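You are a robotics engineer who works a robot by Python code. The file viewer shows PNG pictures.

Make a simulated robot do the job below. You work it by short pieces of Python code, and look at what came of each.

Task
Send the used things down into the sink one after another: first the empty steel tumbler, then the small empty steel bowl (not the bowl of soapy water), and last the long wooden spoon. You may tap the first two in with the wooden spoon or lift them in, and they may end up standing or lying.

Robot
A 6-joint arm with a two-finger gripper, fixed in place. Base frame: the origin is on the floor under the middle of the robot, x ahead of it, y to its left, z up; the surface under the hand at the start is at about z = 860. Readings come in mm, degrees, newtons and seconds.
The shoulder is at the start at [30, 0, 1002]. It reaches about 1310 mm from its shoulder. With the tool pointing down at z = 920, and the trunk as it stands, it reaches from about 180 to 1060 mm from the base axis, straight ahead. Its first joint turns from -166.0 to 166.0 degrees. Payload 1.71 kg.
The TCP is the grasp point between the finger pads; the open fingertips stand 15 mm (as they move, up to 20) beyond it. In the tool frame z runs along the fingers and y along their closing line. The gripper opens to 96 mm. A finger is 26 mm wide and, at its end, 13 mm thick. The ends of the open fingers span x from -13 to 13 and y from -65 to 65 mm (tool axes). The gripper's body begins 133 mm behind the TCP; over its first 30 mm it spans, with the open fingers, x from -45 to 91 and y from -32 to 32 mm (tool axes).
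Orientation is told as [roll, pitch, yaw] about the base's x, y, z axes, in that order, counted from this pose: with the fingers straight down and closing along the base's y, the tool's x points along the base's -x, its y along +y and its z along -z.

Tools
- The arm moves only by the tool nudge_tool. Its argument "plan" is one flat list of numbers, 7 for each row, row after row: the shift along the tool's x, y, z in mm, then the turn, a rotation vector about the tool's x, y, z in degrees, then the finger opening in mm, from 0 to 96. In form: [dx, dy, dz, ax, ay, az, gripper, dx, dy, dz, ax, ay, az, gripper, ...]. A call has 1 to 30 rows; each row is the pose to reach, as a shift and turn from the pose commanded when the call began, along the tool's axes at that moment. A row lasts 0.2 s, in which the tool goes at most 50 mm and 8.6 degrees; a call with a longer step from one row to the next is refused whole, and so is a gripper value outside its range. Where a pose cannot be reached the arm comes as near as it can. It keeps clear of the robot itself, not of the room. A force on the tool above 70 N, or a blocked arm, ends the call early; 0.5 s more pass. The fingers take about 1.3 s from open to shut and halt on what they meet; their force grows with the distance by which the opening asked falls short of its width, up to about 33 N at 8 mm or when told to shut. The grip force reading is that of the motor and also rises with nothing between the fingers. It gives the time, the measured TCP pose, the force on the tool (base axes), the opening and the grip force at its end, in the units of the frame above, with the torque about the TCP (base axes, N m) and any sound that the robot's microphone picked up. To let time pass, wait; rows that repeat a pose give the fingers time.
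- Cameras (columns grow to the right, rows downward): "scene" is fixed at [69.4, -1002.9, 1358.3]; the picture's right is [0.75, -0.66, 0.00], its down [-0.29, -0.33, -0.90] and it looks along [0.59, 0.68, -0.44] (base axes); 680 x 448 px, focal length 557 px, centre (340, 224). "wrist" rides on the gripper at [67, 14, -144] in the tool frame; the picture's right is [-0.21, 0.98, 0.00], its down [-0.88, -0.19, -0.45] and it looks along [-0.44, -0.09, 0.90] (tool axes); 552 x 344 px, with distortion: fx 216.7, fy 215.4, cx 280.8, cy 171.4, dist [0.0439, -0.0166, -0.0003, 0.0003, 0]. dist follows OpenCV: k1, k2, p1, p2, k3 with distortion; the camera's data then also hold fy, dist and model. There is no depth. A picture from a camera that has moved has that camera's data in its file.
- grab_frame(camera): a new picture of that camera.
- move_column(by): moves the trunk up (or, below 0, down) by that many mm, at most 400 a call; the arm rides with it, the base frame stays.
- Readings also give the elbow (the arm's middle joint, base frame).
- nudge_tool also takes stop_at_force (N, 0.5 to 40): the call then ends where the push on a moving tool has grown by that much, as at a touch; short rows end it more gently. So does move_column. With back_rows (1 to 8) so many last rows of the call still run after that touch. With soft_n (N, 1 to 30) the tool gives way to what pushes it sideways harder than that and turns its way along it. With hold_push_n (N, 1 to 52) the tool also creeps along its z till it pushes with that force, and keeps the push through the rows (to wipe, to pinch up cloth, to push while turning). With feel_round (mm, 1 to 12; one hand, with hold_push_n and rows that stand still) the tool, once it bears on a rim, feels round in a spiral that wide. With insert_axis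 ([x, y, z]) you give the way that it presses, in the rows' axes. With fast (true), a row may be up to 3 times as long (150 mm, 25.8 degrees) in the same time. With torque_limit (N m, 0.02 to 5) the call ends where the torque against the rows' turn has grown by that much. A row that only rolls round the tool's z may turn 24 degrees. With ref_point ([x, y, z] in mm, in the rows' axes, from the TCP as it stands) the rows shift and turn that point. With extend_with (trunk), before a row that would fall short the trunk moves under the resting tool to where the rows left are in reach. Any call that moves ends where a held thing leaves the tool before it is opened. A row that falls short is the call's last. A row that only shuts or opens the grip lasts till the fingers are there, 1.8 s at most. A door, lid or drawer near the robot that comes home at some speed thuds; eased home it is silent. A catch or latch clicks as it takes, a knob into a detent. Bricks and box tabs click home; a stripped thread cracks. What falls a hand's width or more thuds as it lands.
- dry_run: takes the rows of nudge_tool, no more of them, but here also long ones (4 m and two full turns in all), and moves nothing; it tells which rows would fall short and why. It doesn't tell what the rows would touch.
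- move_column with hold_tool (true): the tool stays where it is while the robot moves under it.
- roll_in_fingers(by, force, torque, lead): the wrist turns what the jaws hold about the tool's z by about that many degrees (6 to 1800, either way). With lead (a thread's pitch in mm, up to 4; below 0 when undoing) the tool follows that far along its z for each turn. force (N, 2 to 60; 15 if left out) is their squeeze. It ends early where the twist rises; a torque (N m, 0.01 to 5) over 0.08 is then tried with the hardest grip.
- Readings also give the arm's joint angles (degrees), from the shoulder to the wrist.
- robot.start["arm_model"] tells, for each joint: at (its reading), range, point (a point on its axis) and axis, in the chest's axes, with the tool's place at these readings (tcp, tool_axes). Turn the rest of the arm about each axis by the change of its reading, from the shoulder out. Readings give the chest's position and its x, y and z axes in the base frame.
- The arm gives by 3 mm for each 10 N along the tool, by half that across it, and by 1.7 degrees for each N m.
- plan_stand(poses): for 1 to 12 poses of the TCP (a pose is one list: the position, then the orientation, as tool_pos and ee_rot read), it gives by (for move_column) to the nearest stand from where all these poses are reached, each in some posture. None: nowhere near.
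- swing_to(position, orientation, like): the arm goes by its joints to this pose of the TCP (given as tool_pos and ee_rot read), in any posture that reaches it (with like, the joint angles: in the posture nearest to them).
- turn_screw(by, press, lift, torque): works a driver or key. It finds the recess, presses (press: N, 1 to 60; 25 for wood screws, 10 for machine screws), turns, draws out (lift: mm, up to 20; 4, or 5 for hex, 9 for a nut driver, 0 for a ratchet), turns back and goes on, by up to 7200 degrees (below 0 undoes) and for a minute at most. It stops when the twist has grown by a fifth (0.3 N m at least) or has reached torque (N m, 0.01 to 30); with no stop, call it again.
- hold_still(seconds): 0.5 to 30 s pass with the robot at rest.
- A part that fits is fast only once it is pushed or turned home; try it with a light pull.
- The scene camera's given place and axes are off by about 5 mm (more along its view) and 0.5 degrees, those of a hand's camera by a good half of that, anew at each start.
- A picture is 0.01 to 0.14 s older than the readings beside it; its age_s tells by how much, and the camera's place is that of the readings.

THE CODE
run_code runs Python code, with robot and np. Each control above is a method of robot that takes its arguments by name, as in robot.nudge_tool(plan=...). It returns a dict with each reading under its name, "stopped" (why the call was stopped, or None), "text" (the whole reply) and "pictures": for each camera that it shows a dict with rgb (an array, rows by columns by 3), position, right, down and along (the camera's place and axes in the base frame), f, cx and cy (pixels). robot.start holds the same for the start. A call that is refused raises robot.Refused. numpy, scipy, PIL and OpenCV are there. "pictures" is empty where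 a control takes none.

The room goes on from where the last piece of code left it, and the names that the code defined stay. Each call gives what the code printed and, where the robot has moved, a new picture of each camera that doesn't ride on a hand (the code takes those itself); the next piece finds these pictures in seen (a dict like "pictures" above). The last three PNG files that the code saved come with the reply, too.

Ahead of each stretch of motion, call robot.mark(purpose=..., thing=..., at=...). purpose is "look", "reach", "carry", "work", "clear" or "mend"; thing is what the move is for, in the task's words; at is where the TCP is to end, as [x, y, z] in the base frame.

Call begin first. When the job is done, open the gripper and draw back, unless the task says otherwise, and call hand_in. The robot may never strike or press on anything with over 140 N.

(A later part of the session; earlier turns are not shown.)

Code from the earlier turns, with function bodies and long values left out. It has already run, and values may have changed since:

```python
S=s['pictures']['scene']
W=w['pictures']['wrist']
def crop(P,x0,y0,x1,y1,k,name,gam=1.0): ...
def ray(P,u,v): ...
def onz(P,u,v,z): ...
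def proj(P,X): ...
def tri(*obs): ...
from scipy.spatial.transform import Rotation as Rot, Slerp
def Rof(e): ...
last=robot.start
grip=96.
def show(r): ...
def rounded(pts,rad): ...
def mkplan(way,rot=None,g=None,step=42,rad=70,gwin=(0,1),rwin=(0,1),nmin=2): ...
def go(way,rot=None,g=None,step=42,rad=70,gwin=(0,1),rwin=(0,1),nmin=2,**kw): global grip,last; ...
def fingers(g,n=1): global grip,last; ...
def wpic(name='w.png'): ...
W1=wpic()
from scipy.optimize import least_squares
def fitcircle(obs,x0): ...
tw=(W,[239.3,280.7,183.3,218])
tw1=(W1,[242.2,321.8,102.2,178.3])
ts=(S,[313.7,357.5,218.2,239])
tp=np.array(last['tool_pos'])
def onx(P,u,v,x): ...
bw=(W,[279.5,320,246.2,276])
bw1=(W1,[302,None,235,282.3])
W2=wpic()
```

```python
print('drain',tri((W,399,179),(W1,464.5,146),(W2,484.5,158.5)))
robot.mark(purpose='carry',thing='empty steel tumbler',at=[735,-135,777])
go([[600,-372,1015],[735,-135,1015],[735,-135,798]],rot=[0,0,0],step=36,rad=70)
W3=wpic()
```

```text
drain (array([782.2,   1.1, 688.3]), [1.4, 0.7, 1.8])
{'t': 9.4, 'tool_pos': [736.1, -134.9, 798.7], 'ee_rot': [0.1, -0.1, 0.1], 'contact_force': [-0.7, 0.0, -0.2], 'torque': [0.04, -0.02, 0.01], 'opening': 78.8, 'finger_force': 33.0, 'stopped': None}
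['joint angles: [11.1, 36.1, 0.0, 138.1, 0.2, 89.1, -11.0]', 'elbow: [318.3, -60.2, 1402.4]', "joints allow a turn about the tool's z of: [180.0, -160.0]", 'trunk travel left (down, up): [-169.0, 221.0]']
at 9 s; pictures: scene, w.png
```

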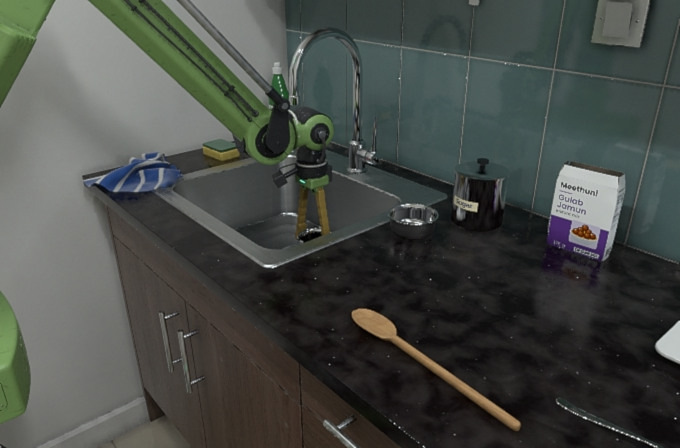

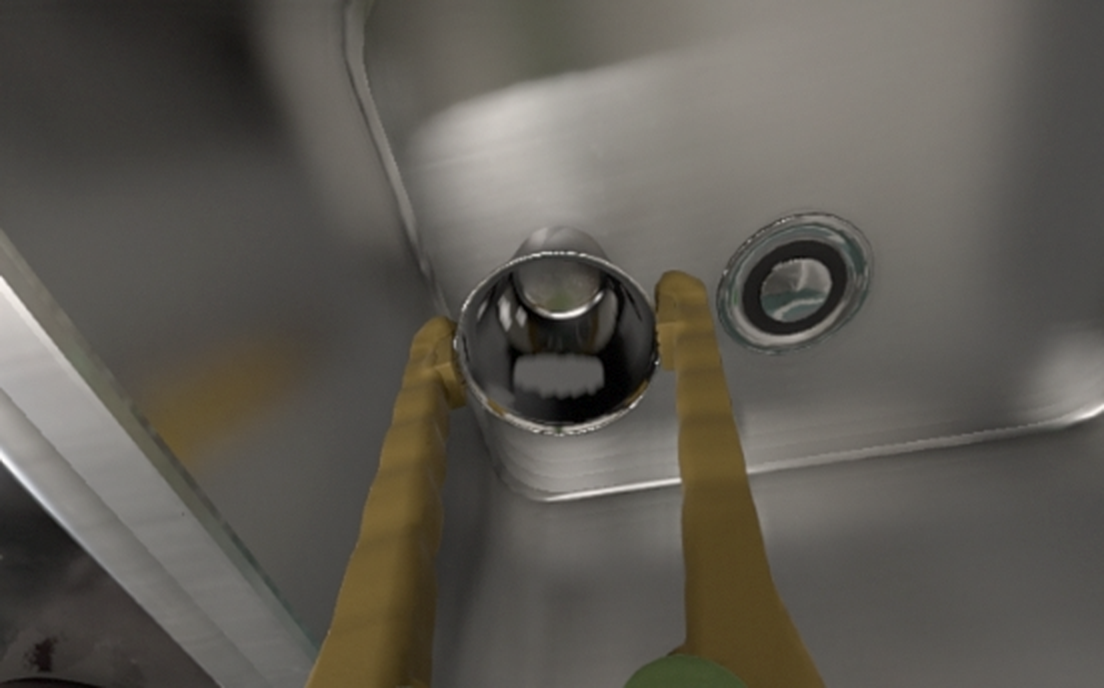

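```python
print('drain',tri((W,399,179),(W1,464.5,146),(W2,484.5,158.5),(W3,397.5,143.5)))
last=robot.nudge_tool(plan=[v for i in range(1,14) for v in (0,0,3.*i,0,0,0,grip)],stop_at_force=2.5); show(last)
W4=wpic()
```

```text
drain (array([782.6,   0.9, 688.4]), [1.7, 1.1, 1.5, 1.2])
{'t': 11.5, 'tool_pos': [734.2, -134.0, 779.4], 'ee_rot': [0.2, -0.1, 0.0], 'contact_force': [0.1, 0.2, 1.0], 'torque': [0.02, 0.02, -0.02], 'opening': 78.8, 'finger_force': 33.0, 'stopped': "stopped in row 8: the force on the tool changed by as much as was asked; the commanded pose now lies on the row's line, as far along as the tool got"}
['joint angles: [11.1, 37.7, 0.0, 140.1, 0.3, 89.1, -11.1]', 'elbow: [330.2, -61.6, 1396.1]', "joints allow a turn about the tool's z of: [180.0, -160.0]", 'trunk travel left (down, up): [-169.0, 221.0]', "stopped in row 8: the force on the tool changed by as much as was asked; the commanded pose now lies on the row's line, as far along as the tool got"]
at 12 s; pictures: scene, w.png
```

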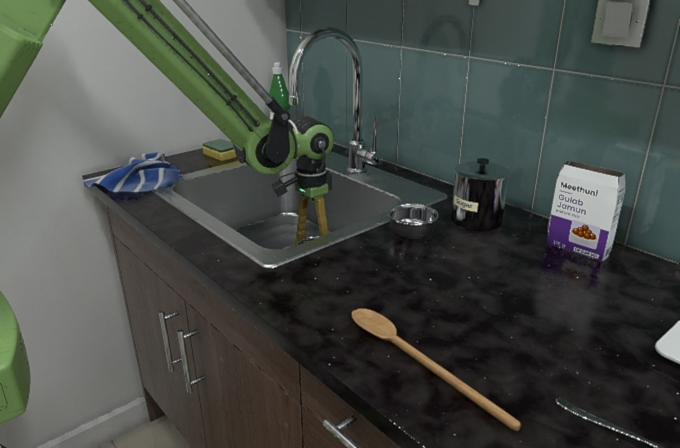

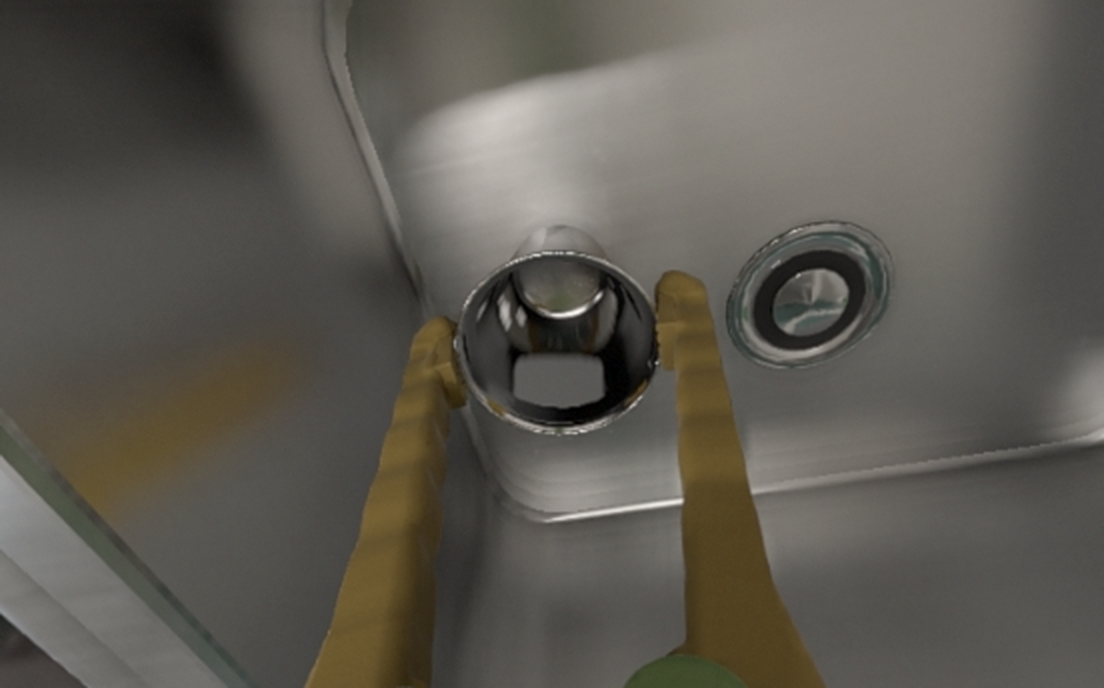

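```python
robot.mark(purpose='clear',thing='empty steel tumbler',at=[734,-134,779])
fingers(96)
roll=15; ax=np.array([0,np.sin(np.radians(roll)),-np.cos(np.radians(roll))])
gb=np.array([827,-334-46,897.])
robot.mark(purpose='reach',thing='small empty steel bowl',at=list(gb))
pre=gb-ax*55
go([[734,-134,975],gb-ax*90,pre],rot=[roll,0,0],g=34,gwin=(0.3,1),rwin=(0.3,0.92),rad=80)
W5=wpic()
```

```text
{'t': 12.5, 'tool_pos': [735.0, -134.2, 780.0], 'ee_rot': [-0.2, -0.3, -0.1], 'contact_force': [-1.0, 0.5, 0.0], 'torque': [0.03, 0.0, 0.02], 'opening': 95.9, 'finger_force': 0.1, 'stopped': None}
['mean force: [-0.26, 0.2, 0.64]', 'joint angles: [11.0, 37.7, 0.0, 140.2, 0.1, 88.8, -10.9]', 'elbow: [332.5, -57.2, 1394.9]', "joints allow a turn about the tool's z of: [180.0, -160.0]", 'trunk travel left (down, up): [-169.0, 221.0]']
{'t': 15.8, 'tool_pos': [827.6, -393.5, 948.9], 'ee_rot': [15.3, 0.1, 0.3], 'contact_force': [-0.8, -0.9, 0.1], 'torque': [0.0, 0.0, 0.02], 'opening': 33.8, 'finger_force': 0.1, 'stopped': None}
['joint angles: [30.5, 47.0, 0.0, 107.2, 13.5, 97.1, -30.0]', 'elbow: [344.9, -185.4, 1344.6]', "joints allow a turn about the tool's z of: [200.0, -140.0]", 'trunk travel left (down, up): [-169.0, 221.0]']
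at 16 s; pictures: scene, w.png
```

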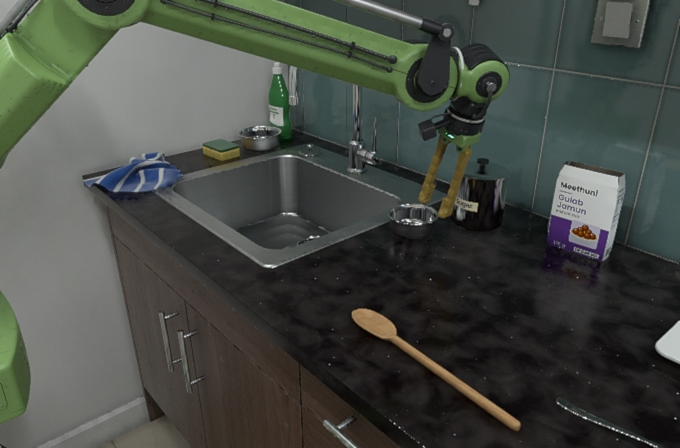

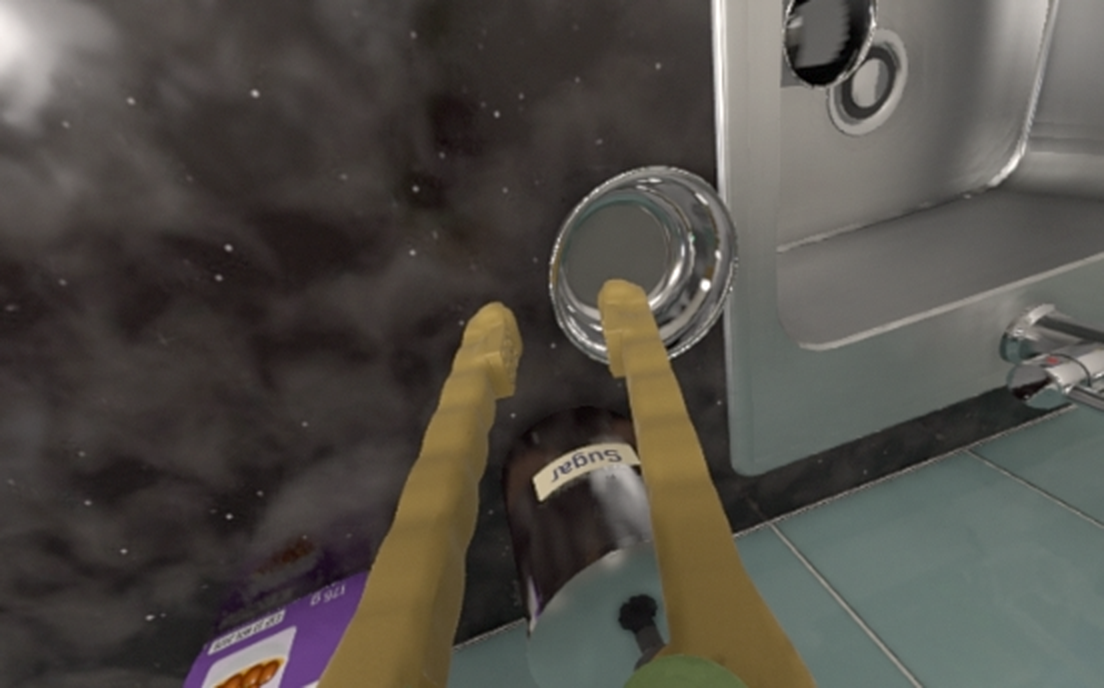

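```python
bw5=(W5,[274.2,369,82.3,None]); bw2=(W2,[304.8,None,271.5,320])
print(fitcircle([bw,bw1,bw2,bw5],[835,-337,895,50]))
print(fitcircle([bw,bw5],[835,-337,895,50]))
crop(W5,230,70,390,200,7,'a.png',.9)
```

```text
(array([ 833.15, -335.96,  900.55,   50.74]), array([-0.1 ,  0.25,  0.11, -0.47,  0.89,  1.63, -0.42, -0.76, -0.34,
       -0.56, -0.51,  0.55, -0.03]))
(array([ 832.62, -336.18,  901.11,   50.2 ]), array([-0.01, -0.05,  0.31, -0.55, -0.15,  0.21,  0.07]))
at 16 s; pictures: a.png
```

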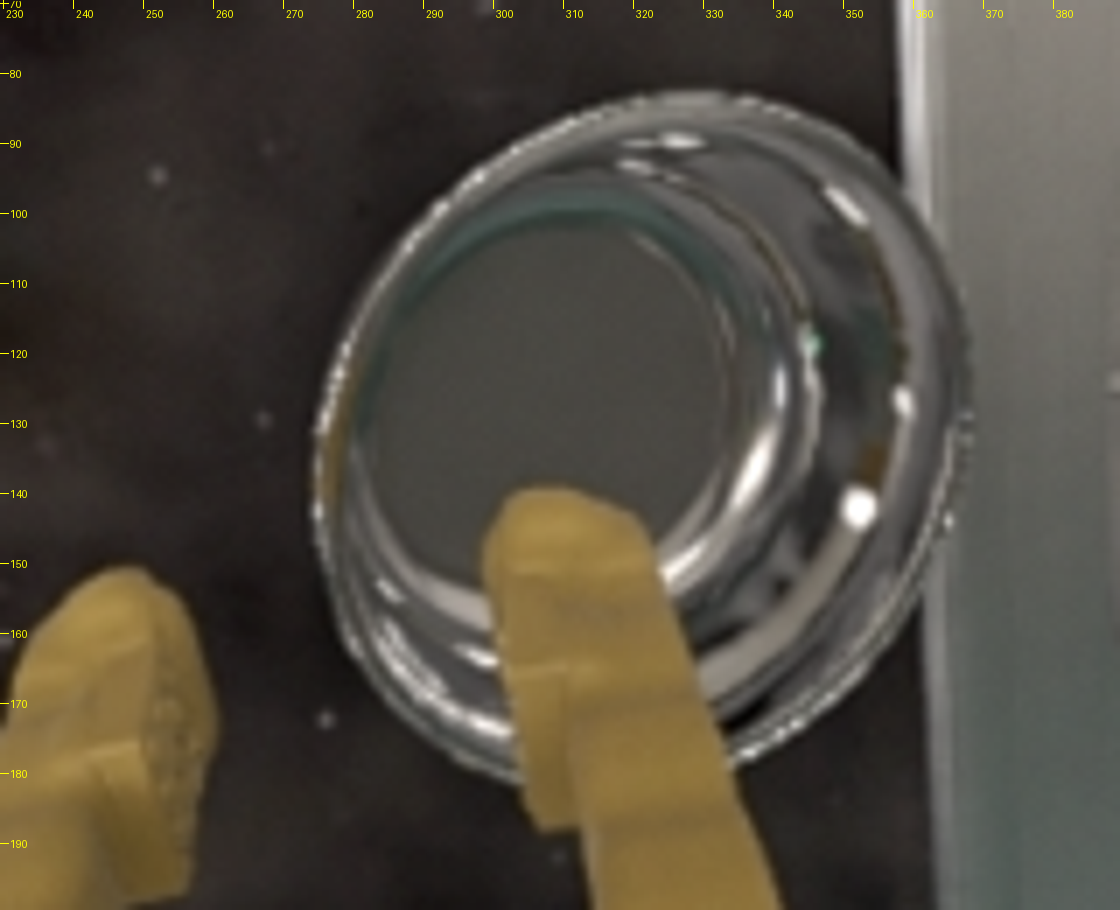

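```python
gb=np.array([832.5,-379,895.])
robot.mark(purpose='reach',thing='small empty steel bowl',at=list(gb))
go([gb-ax*30,gb],rot=[15,0,0],step=18,rad=15)
fingers(0)
W6=wpic()
```

```text
{'t': 17.3, 'tool_pos': [832.0, -379.7, 894.6], 'ee_rot': [14.9, -0.2, -0.4], 'contact_force': [-0.2, 0.0, -0.5], 'torque': [-0.03, 0.04, 0.0], 'opening': 33.8, 'finger_force': 0.1, 'stopped': None}
['joint angles: [29.6, 48.8, 0.0, 112.9, 13.6, 96.3, -28.7]', 'elbow: [357.7, -182.6, 1332.8]', "joints allow a turn about the tool's z of: [200.0, -140.0]", 'trunk travel left (down, up): [-169.0, 221.0]']
{'t': 18.5, 'tool_pos': [831.5, -379.6, 894.2], 'ee_rot': [14.8, -0.1, -0.4], 'contact_force': [0.8, 0.2, 0.1], 'torque': [-0.02, 0.02, -0.01], 'opening': 3.4, 'finger_force': 29.9, 'stopped': None}
['mean force: [-0.3, 0.04, 0.11]', 'joint angles: [29.6, 48.8, 0.0, 112.9, 13.5, 96.3, -28.6]', 'elbow: [357.7, -182.6, 1332.8]', "joints allow a turn about the tool's z of: [200.0, -140.0]", 'trunk travel left (down, up): [-169.0, 221.0]']
at 19 s; pictures: scene, w.png
```

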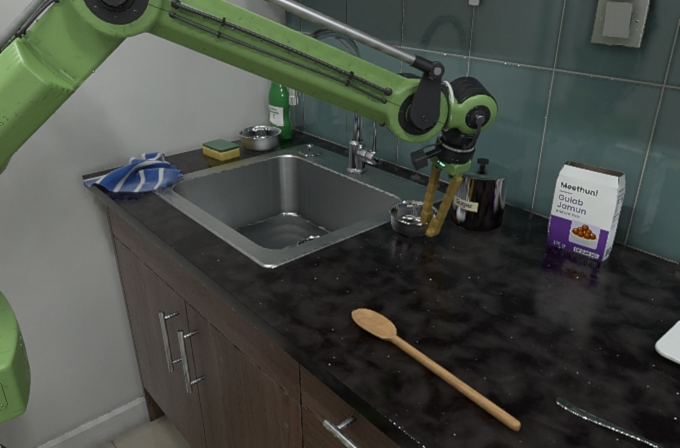

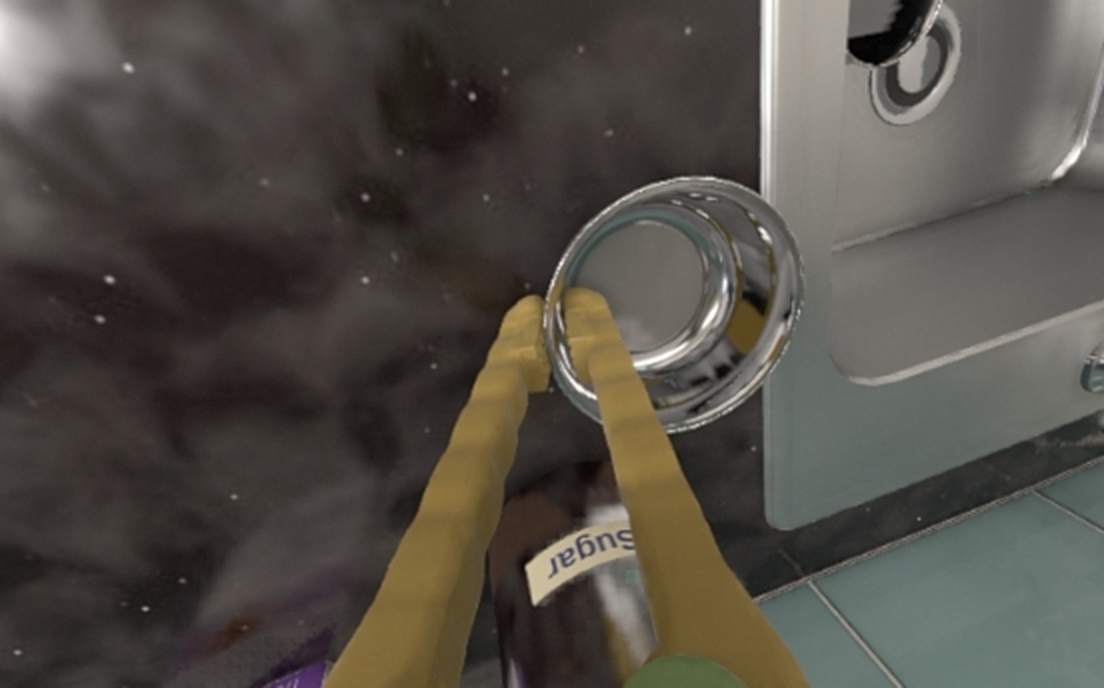

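```python
crop(seen['scene'],375,185,455,250,12,'a.png',.7)
def rimpts(c,tilt,r=50.3):
    t=np.linspace(0,2*np.pi,1440); Q=np.c_[r*np.cos(t),r*np.sin(t),0*t]
    return Rot.from_euler('x',tilt,degrees=True).apply(Q)+c
for tl in (0,3,6,9,12):
    def res(p):
        C=proj(W6,rimpts(p,tl)); return np.array([C[:,0].min(),C[:,0].max(),C[:,1].min(),C[:,1].max()])-[271.3,402.3,87.6,217]
    r=least_squares(res,[832,-336,901]); print(tl,r.x,r.fun, 'pinched rim z',r.x[2]-50.3*np.sin(np.radians(tl)))
```

```text
0 [ 834.19 -337.71  905.26] [ 1.25 -1.37 -1.13  1.45] pinched rim z 905.2647694777198
3 [ 834.75 -337.73  903.86] [ 0.26 -0.28 -0.24  0.31] pinched rim z 901.2233580814406
6 [ 835.24 -337.84  902.52] [-0.62  0.64  0.57 -0.75] pinched rim z 897.260564244889
9 [ 835.64 -338.02  901.28] [-1.38  1.39  1.29 -1.7 ] pinched rim z 893.4121182022351
12 [ 835.96 -338.3   900.17] [-2.05  2.    1.92 -2.53] pinched rim z 889.7105296861962
at 19 s; pictures: a.png
```

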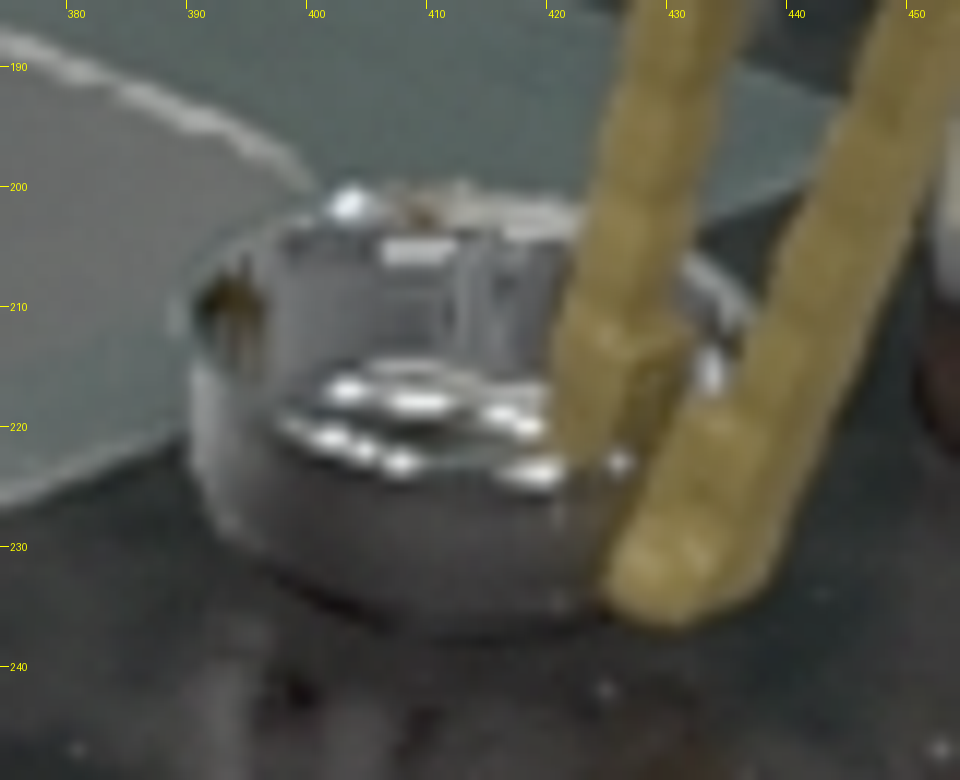

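```python
robot.mark(purpose='carry',thing='small empty steel bowl',at=[858,-125,724])
go([[832,-380,958],[858,-125,958],[858,-125,742]],rot=[11,0,0],step=36,rad=65,rwin=(0.15,0.7))
W7=wpic()
```

```text
{'t': 20.5, 'tool_pos': [846.2, -234.2, 957.6], 'ee_rot': [13.2, 0.1, 0.2], 'contact_force': [-0.1, 0.0, 1.0], 'torque': [-0.04, 0.0, 0.01], 'opening': 0.2, 'finger_force': 30.5, 'stopped': 'stopped in row 7: the held thing left the tool; the commanded pose is now the measured one'}
['joint angles: [20.1, 40.0, 0.0, 111.4, 12.6, 93.8, -20.0]', 'elbow: [333.6, -109.1, 1384.3]', "joints allow a turn about the tool's z of: [190.0, -150.0]", 'trunk travel left (down, up): [-169.0, 221.0]', 'stopped in row 7: the held thing left the tool; the commanded pose is now the measured one']
at 20 s; pictures: scene, w.png
```

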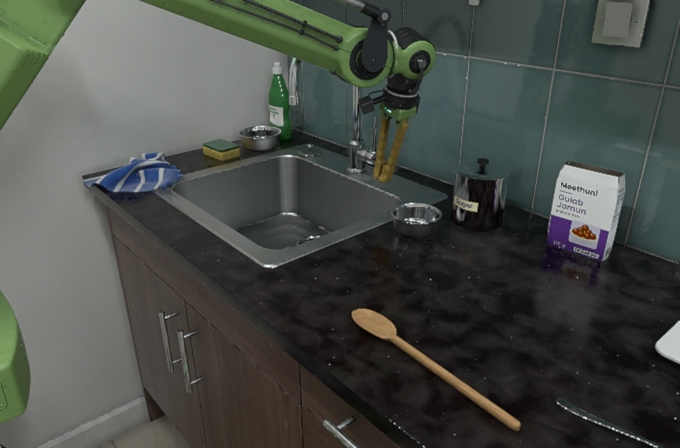

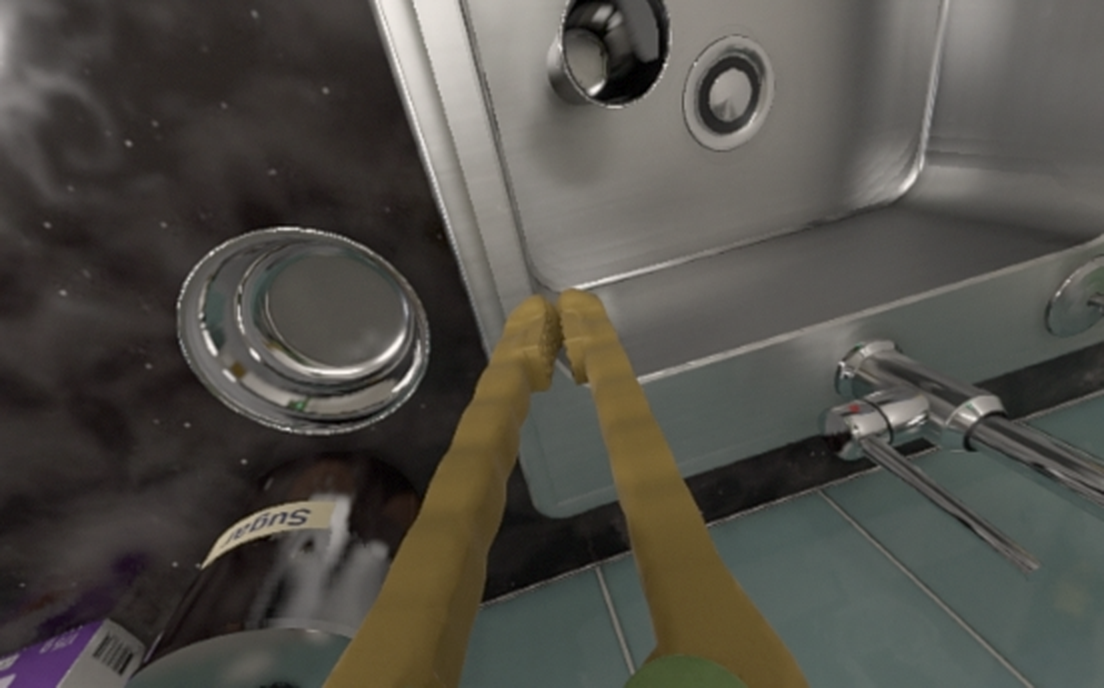

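```python
print(last['text'])
crop(W7,240,130,320,210,12,'a.png',1)
crop(W6,240,130,320,210,12,'b.png',1)
crop(seen['scene'],355,100,450,245,7,'c.png',.8)
bw7=(W7,[88,215,112.7,217.3])
print(fitcircle([bw7],[835,-337,900,50.3]))
def res(p):
    C=proj(W7,rimpts(np.r_[p,900.5],0)); return np.array([C[:,0].min(),C[:,0].max(),C[:,1].min(),C[:,1].max()])-bw7[1]
r=least_squares(res,[832,-336]); print(r.x,r.fun)
```

```text
t: 20.5
tool_pos: [846.2, -234.2, 957.6]
ee_rot: [13.2, 0.1, 0.2]
contact_force: [-0.1, 0.0, 1.0]
torque: [-0.04, 0.0, 0.01]
opening: 0.2
finger_force: 30.5
joint angles: [20.1, 40.0, 0.0, 111.4, 12.6, 93.8, -20.0]
elbow: [333.6, -109.1, 1384.3]
joints allow a turn about the tool's z of: [190.0, -150.0]
trunk travel left (down, up): [-169.0, 221.0]
chest position: [15.6, -0.3, 1001.4]
chest axes: [[0.9999, 0.0, -0.0158], [0.0, 1.0, 0.0], [0.0158, 0.0, 0.9999]]
stopped in row 7: the held thing left the tool; the commanded pose is now the measured one
(array([1238.64, -870.59, -391.54,  371.58]), array([-0.37,  0.43,  0.44, -0.54]))
[ 840.04 -336.89] [-0.44  0.55  0.39 -0.44]
at 20 s; pictures: a.png, b.png, c.png
```

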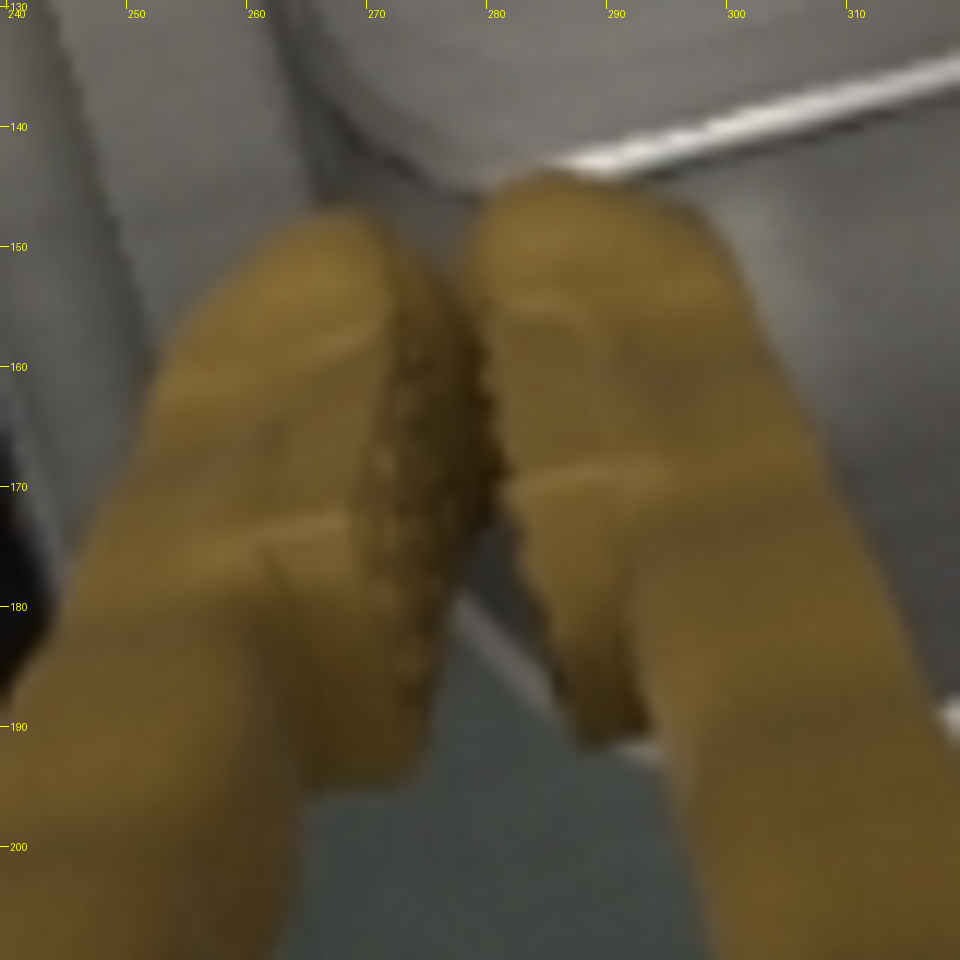

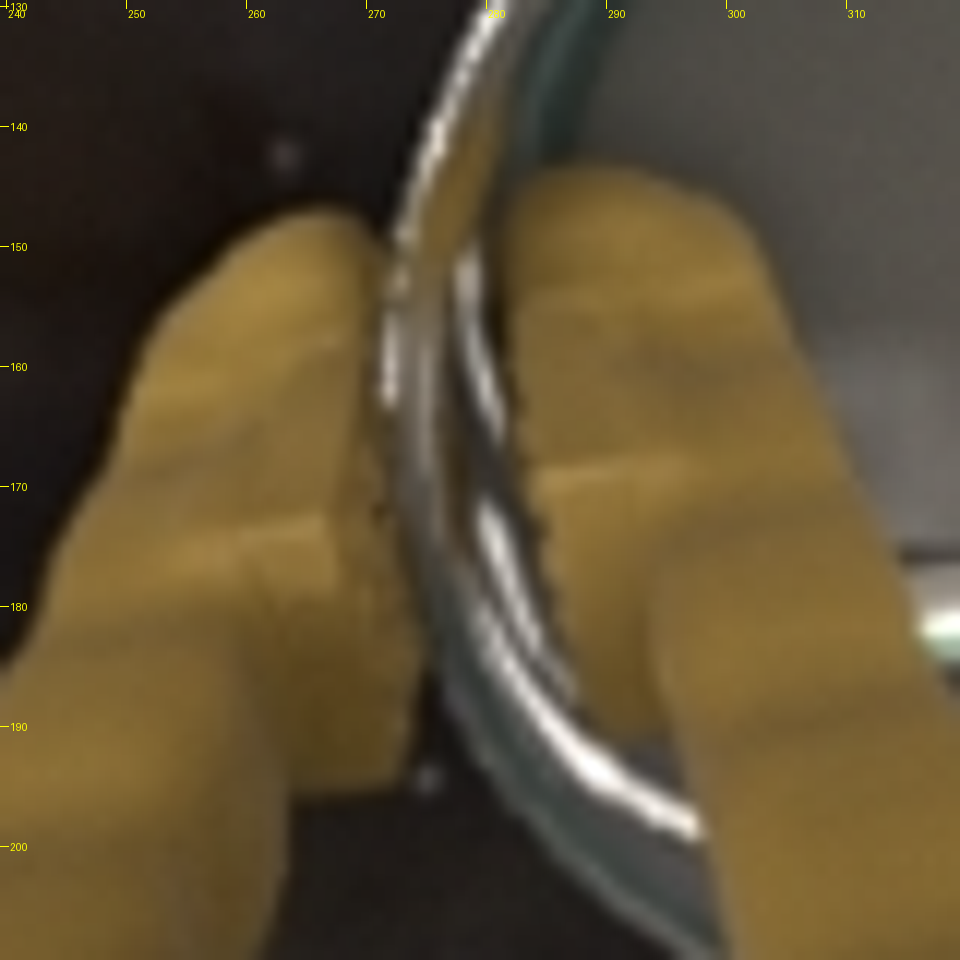

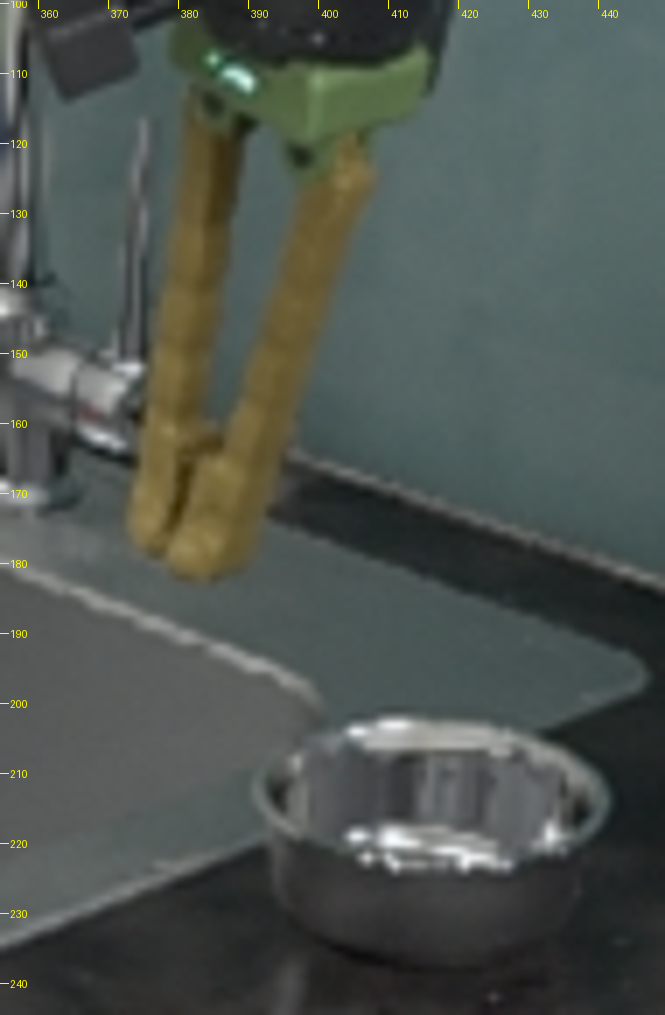

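```python
d=onz(S,416.2,212.5,895)-onz(S,413,213.8,895); print('shift by scene',d)
roll=10; ax=np.array([0,np.sin(np.radians(roll)),-np.cos(np.radians(roll))])
gb=np.array([841,-379.5,895.])
robot.mark(purpose='mend',thing='small empty steel bowl',at=list(gb))
go([gb-ax*66,gb],rot=[roll,0,0],g=34,step=26,rad=32,rwin=(0,.7))
W8=wpic()
crop(W8,230,70,420,230,6,'a.png',.9)
```

```text
shift by scene [ 9.42 -0.05  0.  ]
{'t': 23.1, 'tool_pos': [839.8, -379.1, 894.9], 'ee_rot': [10.1, 0.0, -0.1], 'contact_force': [1.6, -0.9, 0.1], 'torque': [-0.01, 0.03, 0.03], 'opening': 34.1, 'finger_force': 0.0, 'stopped': None}
['joint angles: [28.1, 48.3, 0.0, 112.7, 9.3, 93.9, -27.6]', 'elbow: [359.4, -175.3, 1333.3]', "joints allow a turn about the tool's z of: [200.0, -140.0]", 'trunk travel left (down, up): [-169.0, 221.0]']
at 23 s; pictures: scene, w.png, a.png
```

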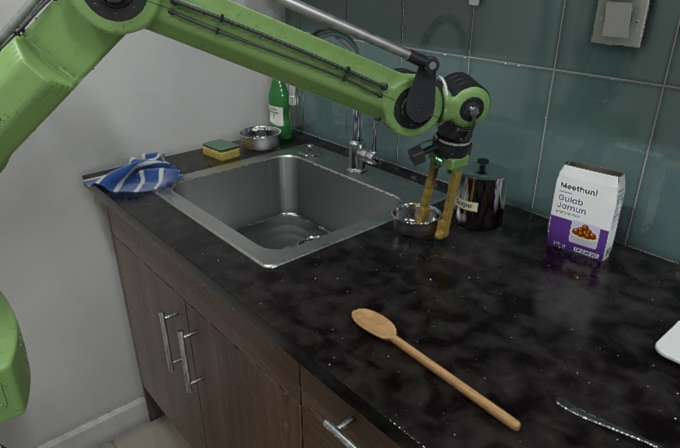

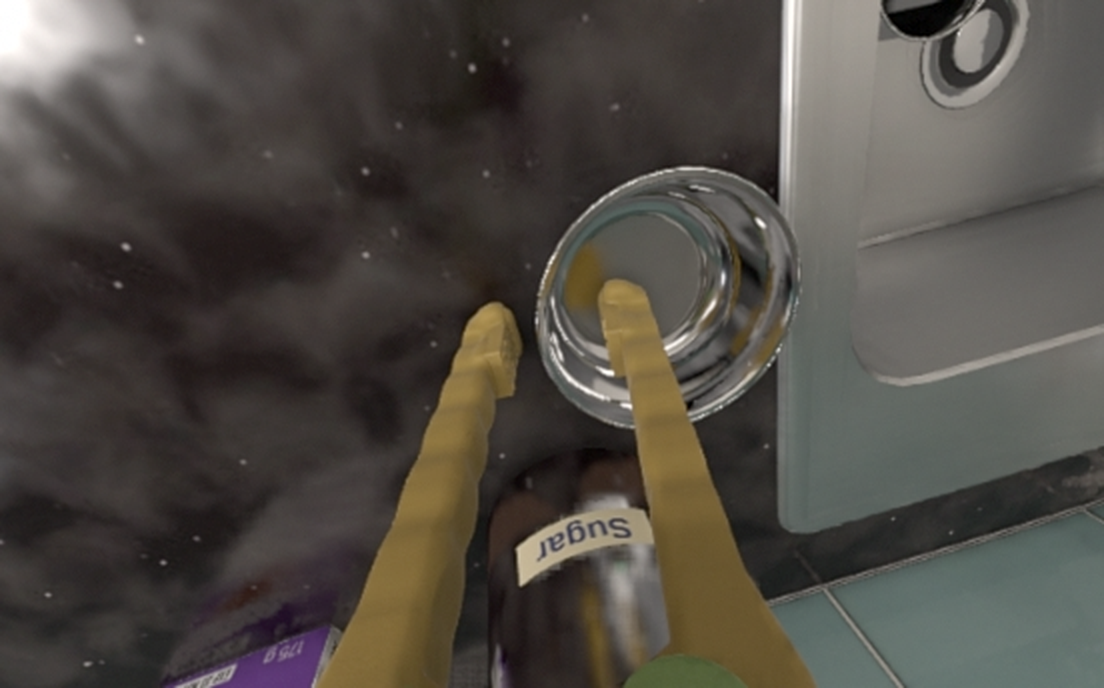

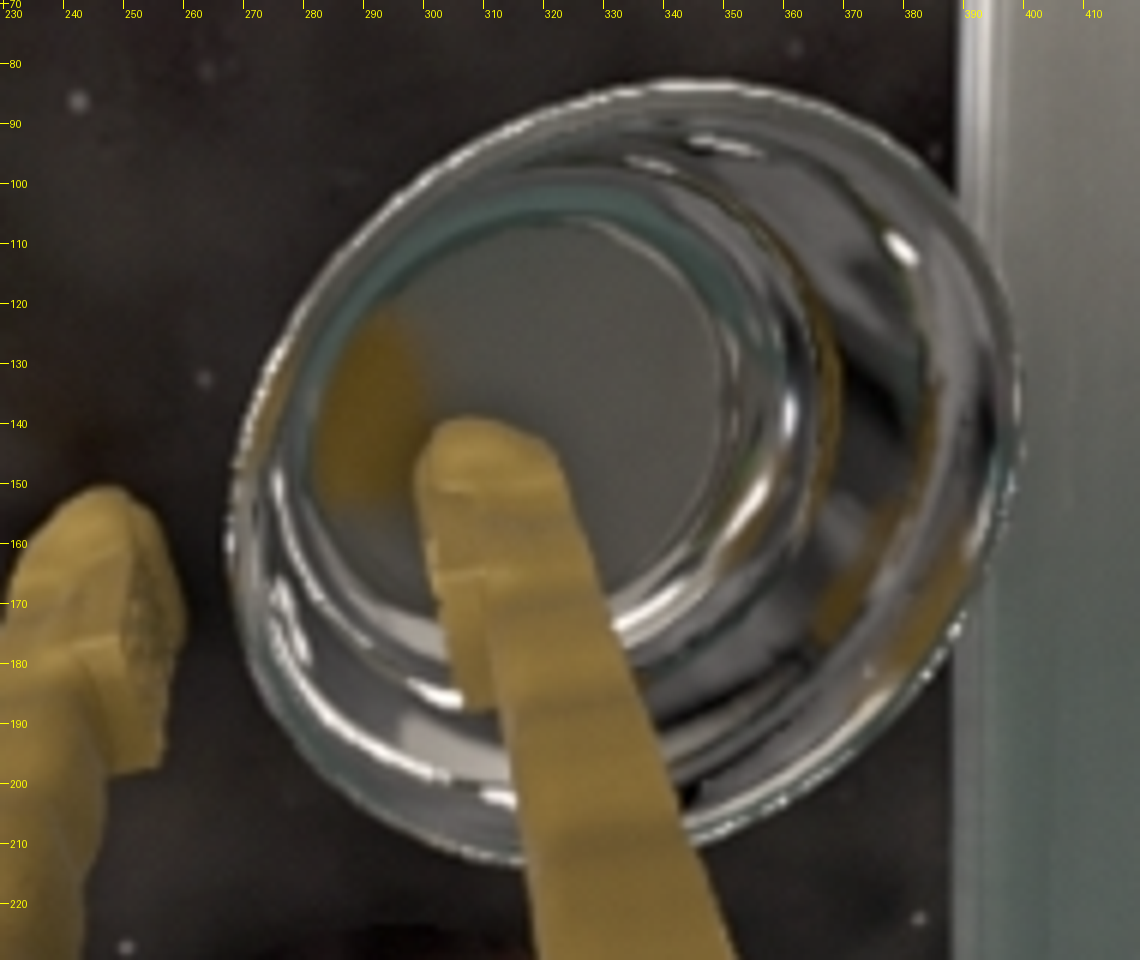

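```python
fingers(0,2)
W9=wpic('a.png')
robot.mark(purpose='carry',thing='small empty steel bowl',at=[858,-125,725])
p=np.array(last['tool_pos'])
go([p+[0,0,25]],step=8)
W10=wpic()
```

```text
{'t': 24.4, 'tool_pos': [840.5, -378.1, 894.1], 'ee_rot': [10.1, 0.1, -0.2], 'contact_force': [-0.5, -0.1, 0.2], 'torque': [0.02, 0.03, -0.04], 'opening': 2.7, 'finger_force': 29.3, 'stopped': None}
['mean force: [0.0, -0.1, -0.07]', 'joint angles: [28.1, 48.4, 0.0, 112.7, 9.2, 93.9, -27.6]', 'elbow: [359.4, -175.3, 1333.3]', "joints allow a turn about the tool's z of: [200.0, -140.0]", 'trunk travel left (down, up): [-169.0, 221.0]']
{'t': 25.9, 'tool_pos': [842.3, -380.1, 918.0], 'ee_rot': [10.0, 0.1, -0.2], 'contact_force': [-0.1, 0.0, -1.0], 'torque': [0.0, 0.0, 0.03], 'opening': 2.7, 'finger_force': 29.4, 'stopped': None}
['joint angles: [28.0, 47.2, 0.0, 110.3, 9.2, 93.9, -27.5]', 'elbow: [353.6, -169.5, 1339.9]', "joints allow a turn about the tool's z of: [200.0, -140.0]", 'trunk travel left (down, up): [-169.0, 221.0]']
at 26 s; pictures: scene, a.png, w.png
```

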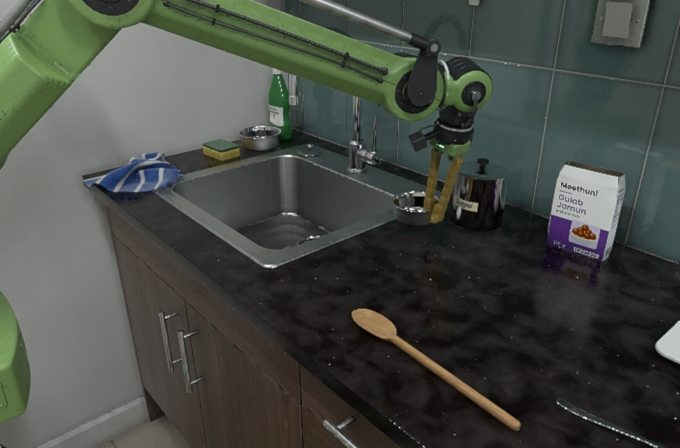

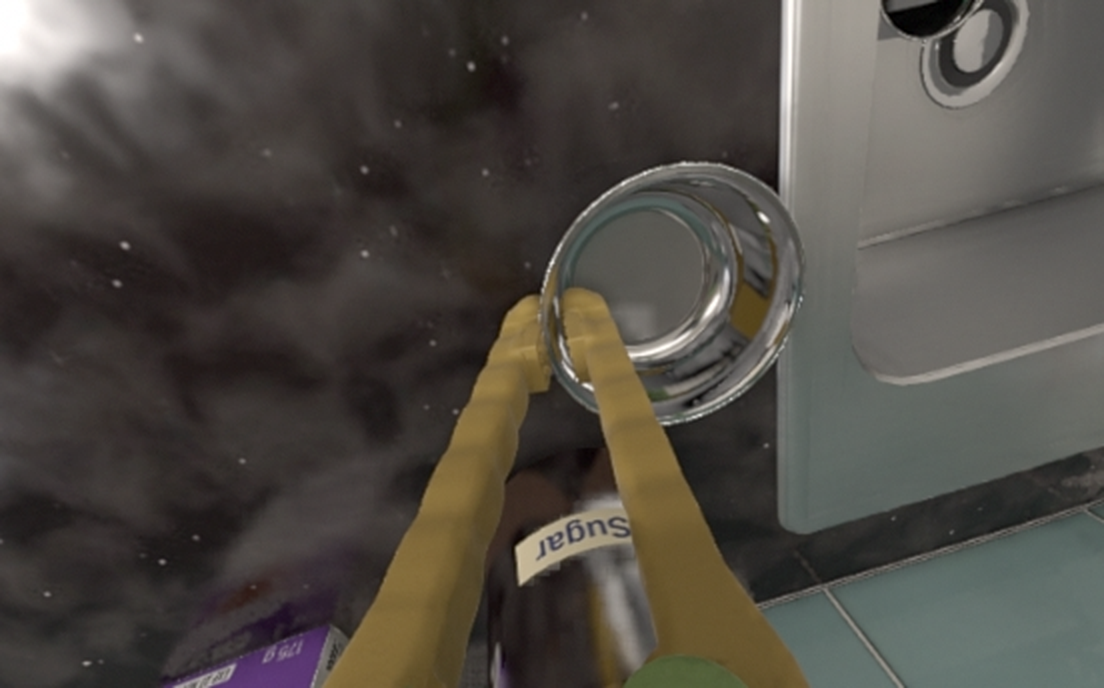

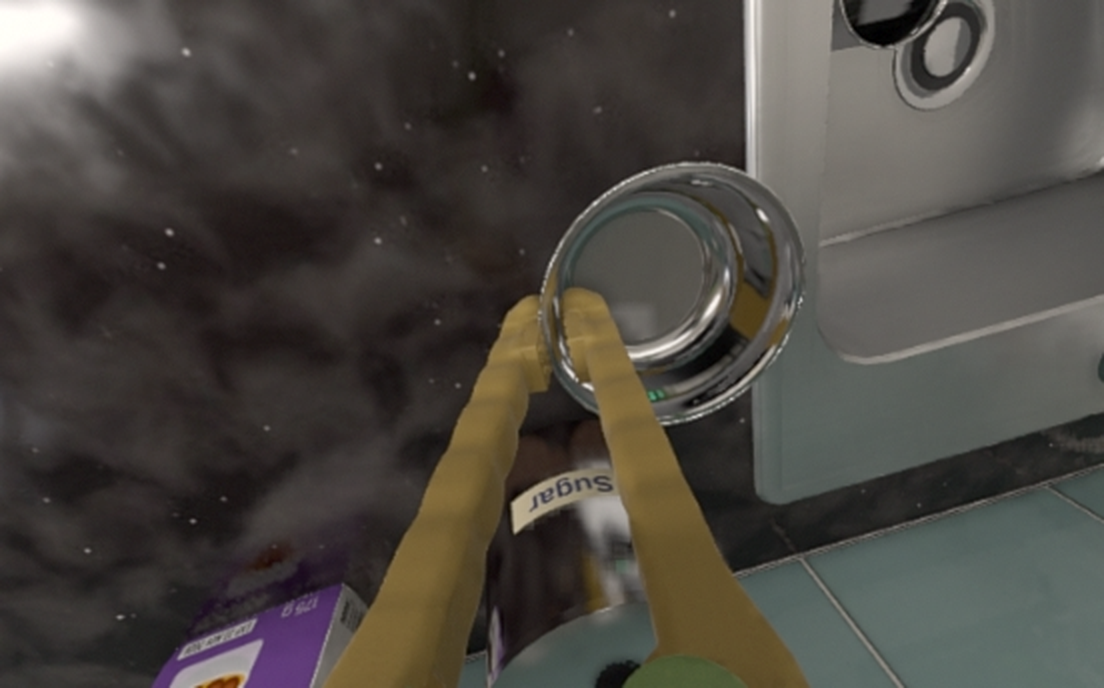

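```python
go([[845,-340,938],[858,-125,938],[858,-125,738]],rot=[10,0,0],step=26,rad=60)
W11=wpic()
```

```text
{'t': 30.3, 'tool_pos': [854.7, -124.5, 738.3], 'ee_rot': [10.1, -0.2, 0.3], 'contact_force': [-0.2, 0.1, -1.1], 'torque': [-0.01, 0.01, 0.03], 'opening': 2.7, 'finger_force': 29.4, 'stopped': None}
['joint angles: [11.8, 51.2, 0.0, 133.0, 10.1, 91.0, -12.0]', 'elbow: [412.9, -80.5, 1315.9]', "joints allow a turn about the tool's z of: [180.0, -160.0]", 'trunk travel left (down, up): [-169.0, 221.0]']
at 30 s; pictures: scene, w.png
```

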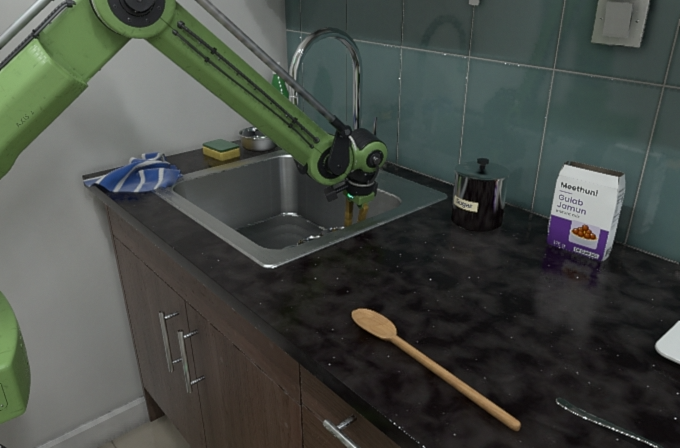

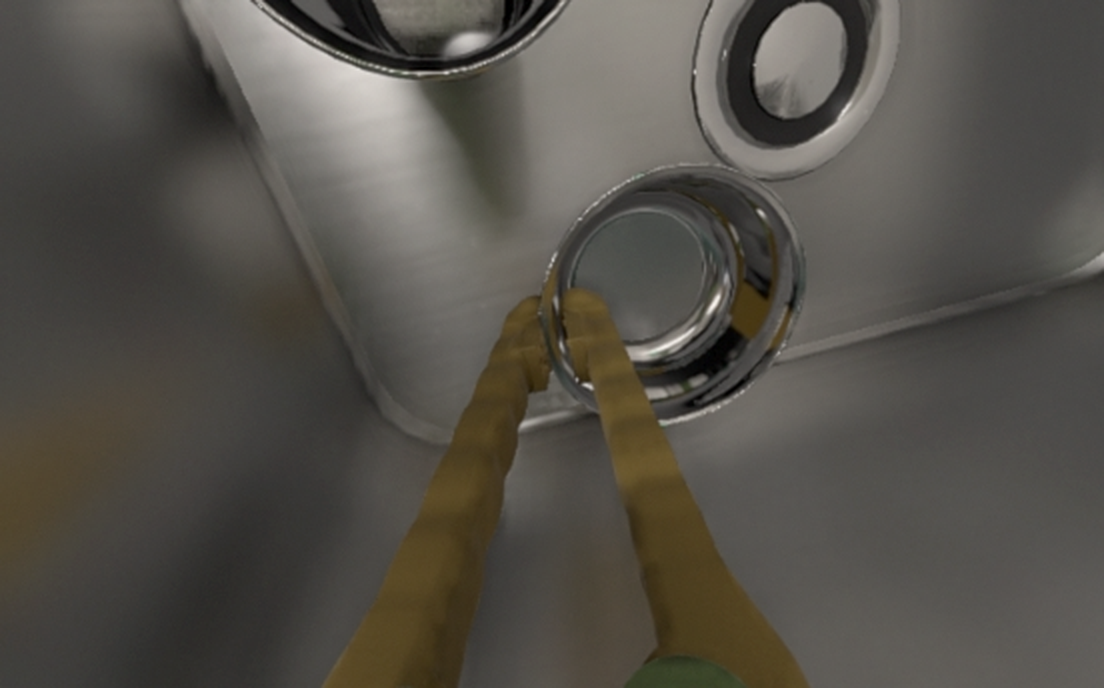

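```python
def touch(dz,f=2.5,st=3.):
    global last
    d=Rof(last['ee_rot']).T@np.array([0,0,-1.])
    last=robot.nudge_tool(plan=[float(v) for i in range(1,int(dz/st)+1) for v in (*(d*st*i),0,0,0,grip)],stop_at_force=f); show(last)
touch(21)
W12=wpic()
print('neck',tri((W,174,173.5),(W1,130.5,110.5),(W2,93,126)))
print('tip',tri((W1,196,104),(W2,173.3,118)))
print('end',onz(W,80,186.5,868),onz(W,80,186.5,872))
for z in (867,870,873): print(z,onz(W1,2,131.8,z),onz(W1,60,122,z),onz(W2,2,140.5,z),onz(W2,50,133,z),onz(W,120,181,z))
crop(W1,0,75,210,150,6,'a.png',.9)
crop(W2,0,85,210,160,6,'b.png',.9)
```

```text
{'t': 32.2, 'tool_pos': [856.3, -123.6, 722.9], 'ee_rot': [10.1, -0.2, 0.3], 'contact_force': [0.3, -0.6, 1.6], 'torque': [-0.02, -0.01, 0.02], 'opening': 2.7, 'finger_force': 29.7, 'stopped': "stopped in row 7: the force on the tool changed by as much as was asked; the commanded pose now lies on the row's line, as far along as the tool got"}
['joint angles: [11.8, 52.5, 0.0, 134.0, 10.1, 91.1, -12.0]', 'elbow: [416.1, -81.9, 1309.4]', "joints allow a turn about the tool's z of: [180.0, -160.0]", 'trunk travel left (down, up): [-169.0, 221.0]', "stopped in row 7: the force on the tool changed by as much as was asked; the commanded pose now lies on the row's line, as far along as the tool got"]
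neck (array([ 549.8, -558.4,  869.8]), [0.5, 1.1, 1.0])
tip (array([ 557.8, -472.6,  874.7]), [0.9, 0.9])
end [ 539.16 -772.04  868.  ] [ 537.73 -767.44  872.  ]
867 [ 540.36 -738.18  867.  ] [ 544.5  -655.02  867.  ] [ 545.42 -664.55  867.  ] [ 548.72 -608.66  867.  ] [ 544.52 -681.86  867.  ]
870 [ 540.3  -734.23  870.  ] [ 544.39 -651.94  870.  ] [ 545.26 -660.5   870.  ] [ 548.52 -605.35  870.  ] [ 543.42 -679.07  870.  ]
873 [ 540.24 -730.28  873.  ] [ 544.29 -648.87  873.  ] [ 545.1  -656.45  873.  ] [ 548.31 -602.03  873.  ] [ 542.31 -676.27  873.  ]
at 32 s; pictures: scene, w.png, a.png, b.png
```

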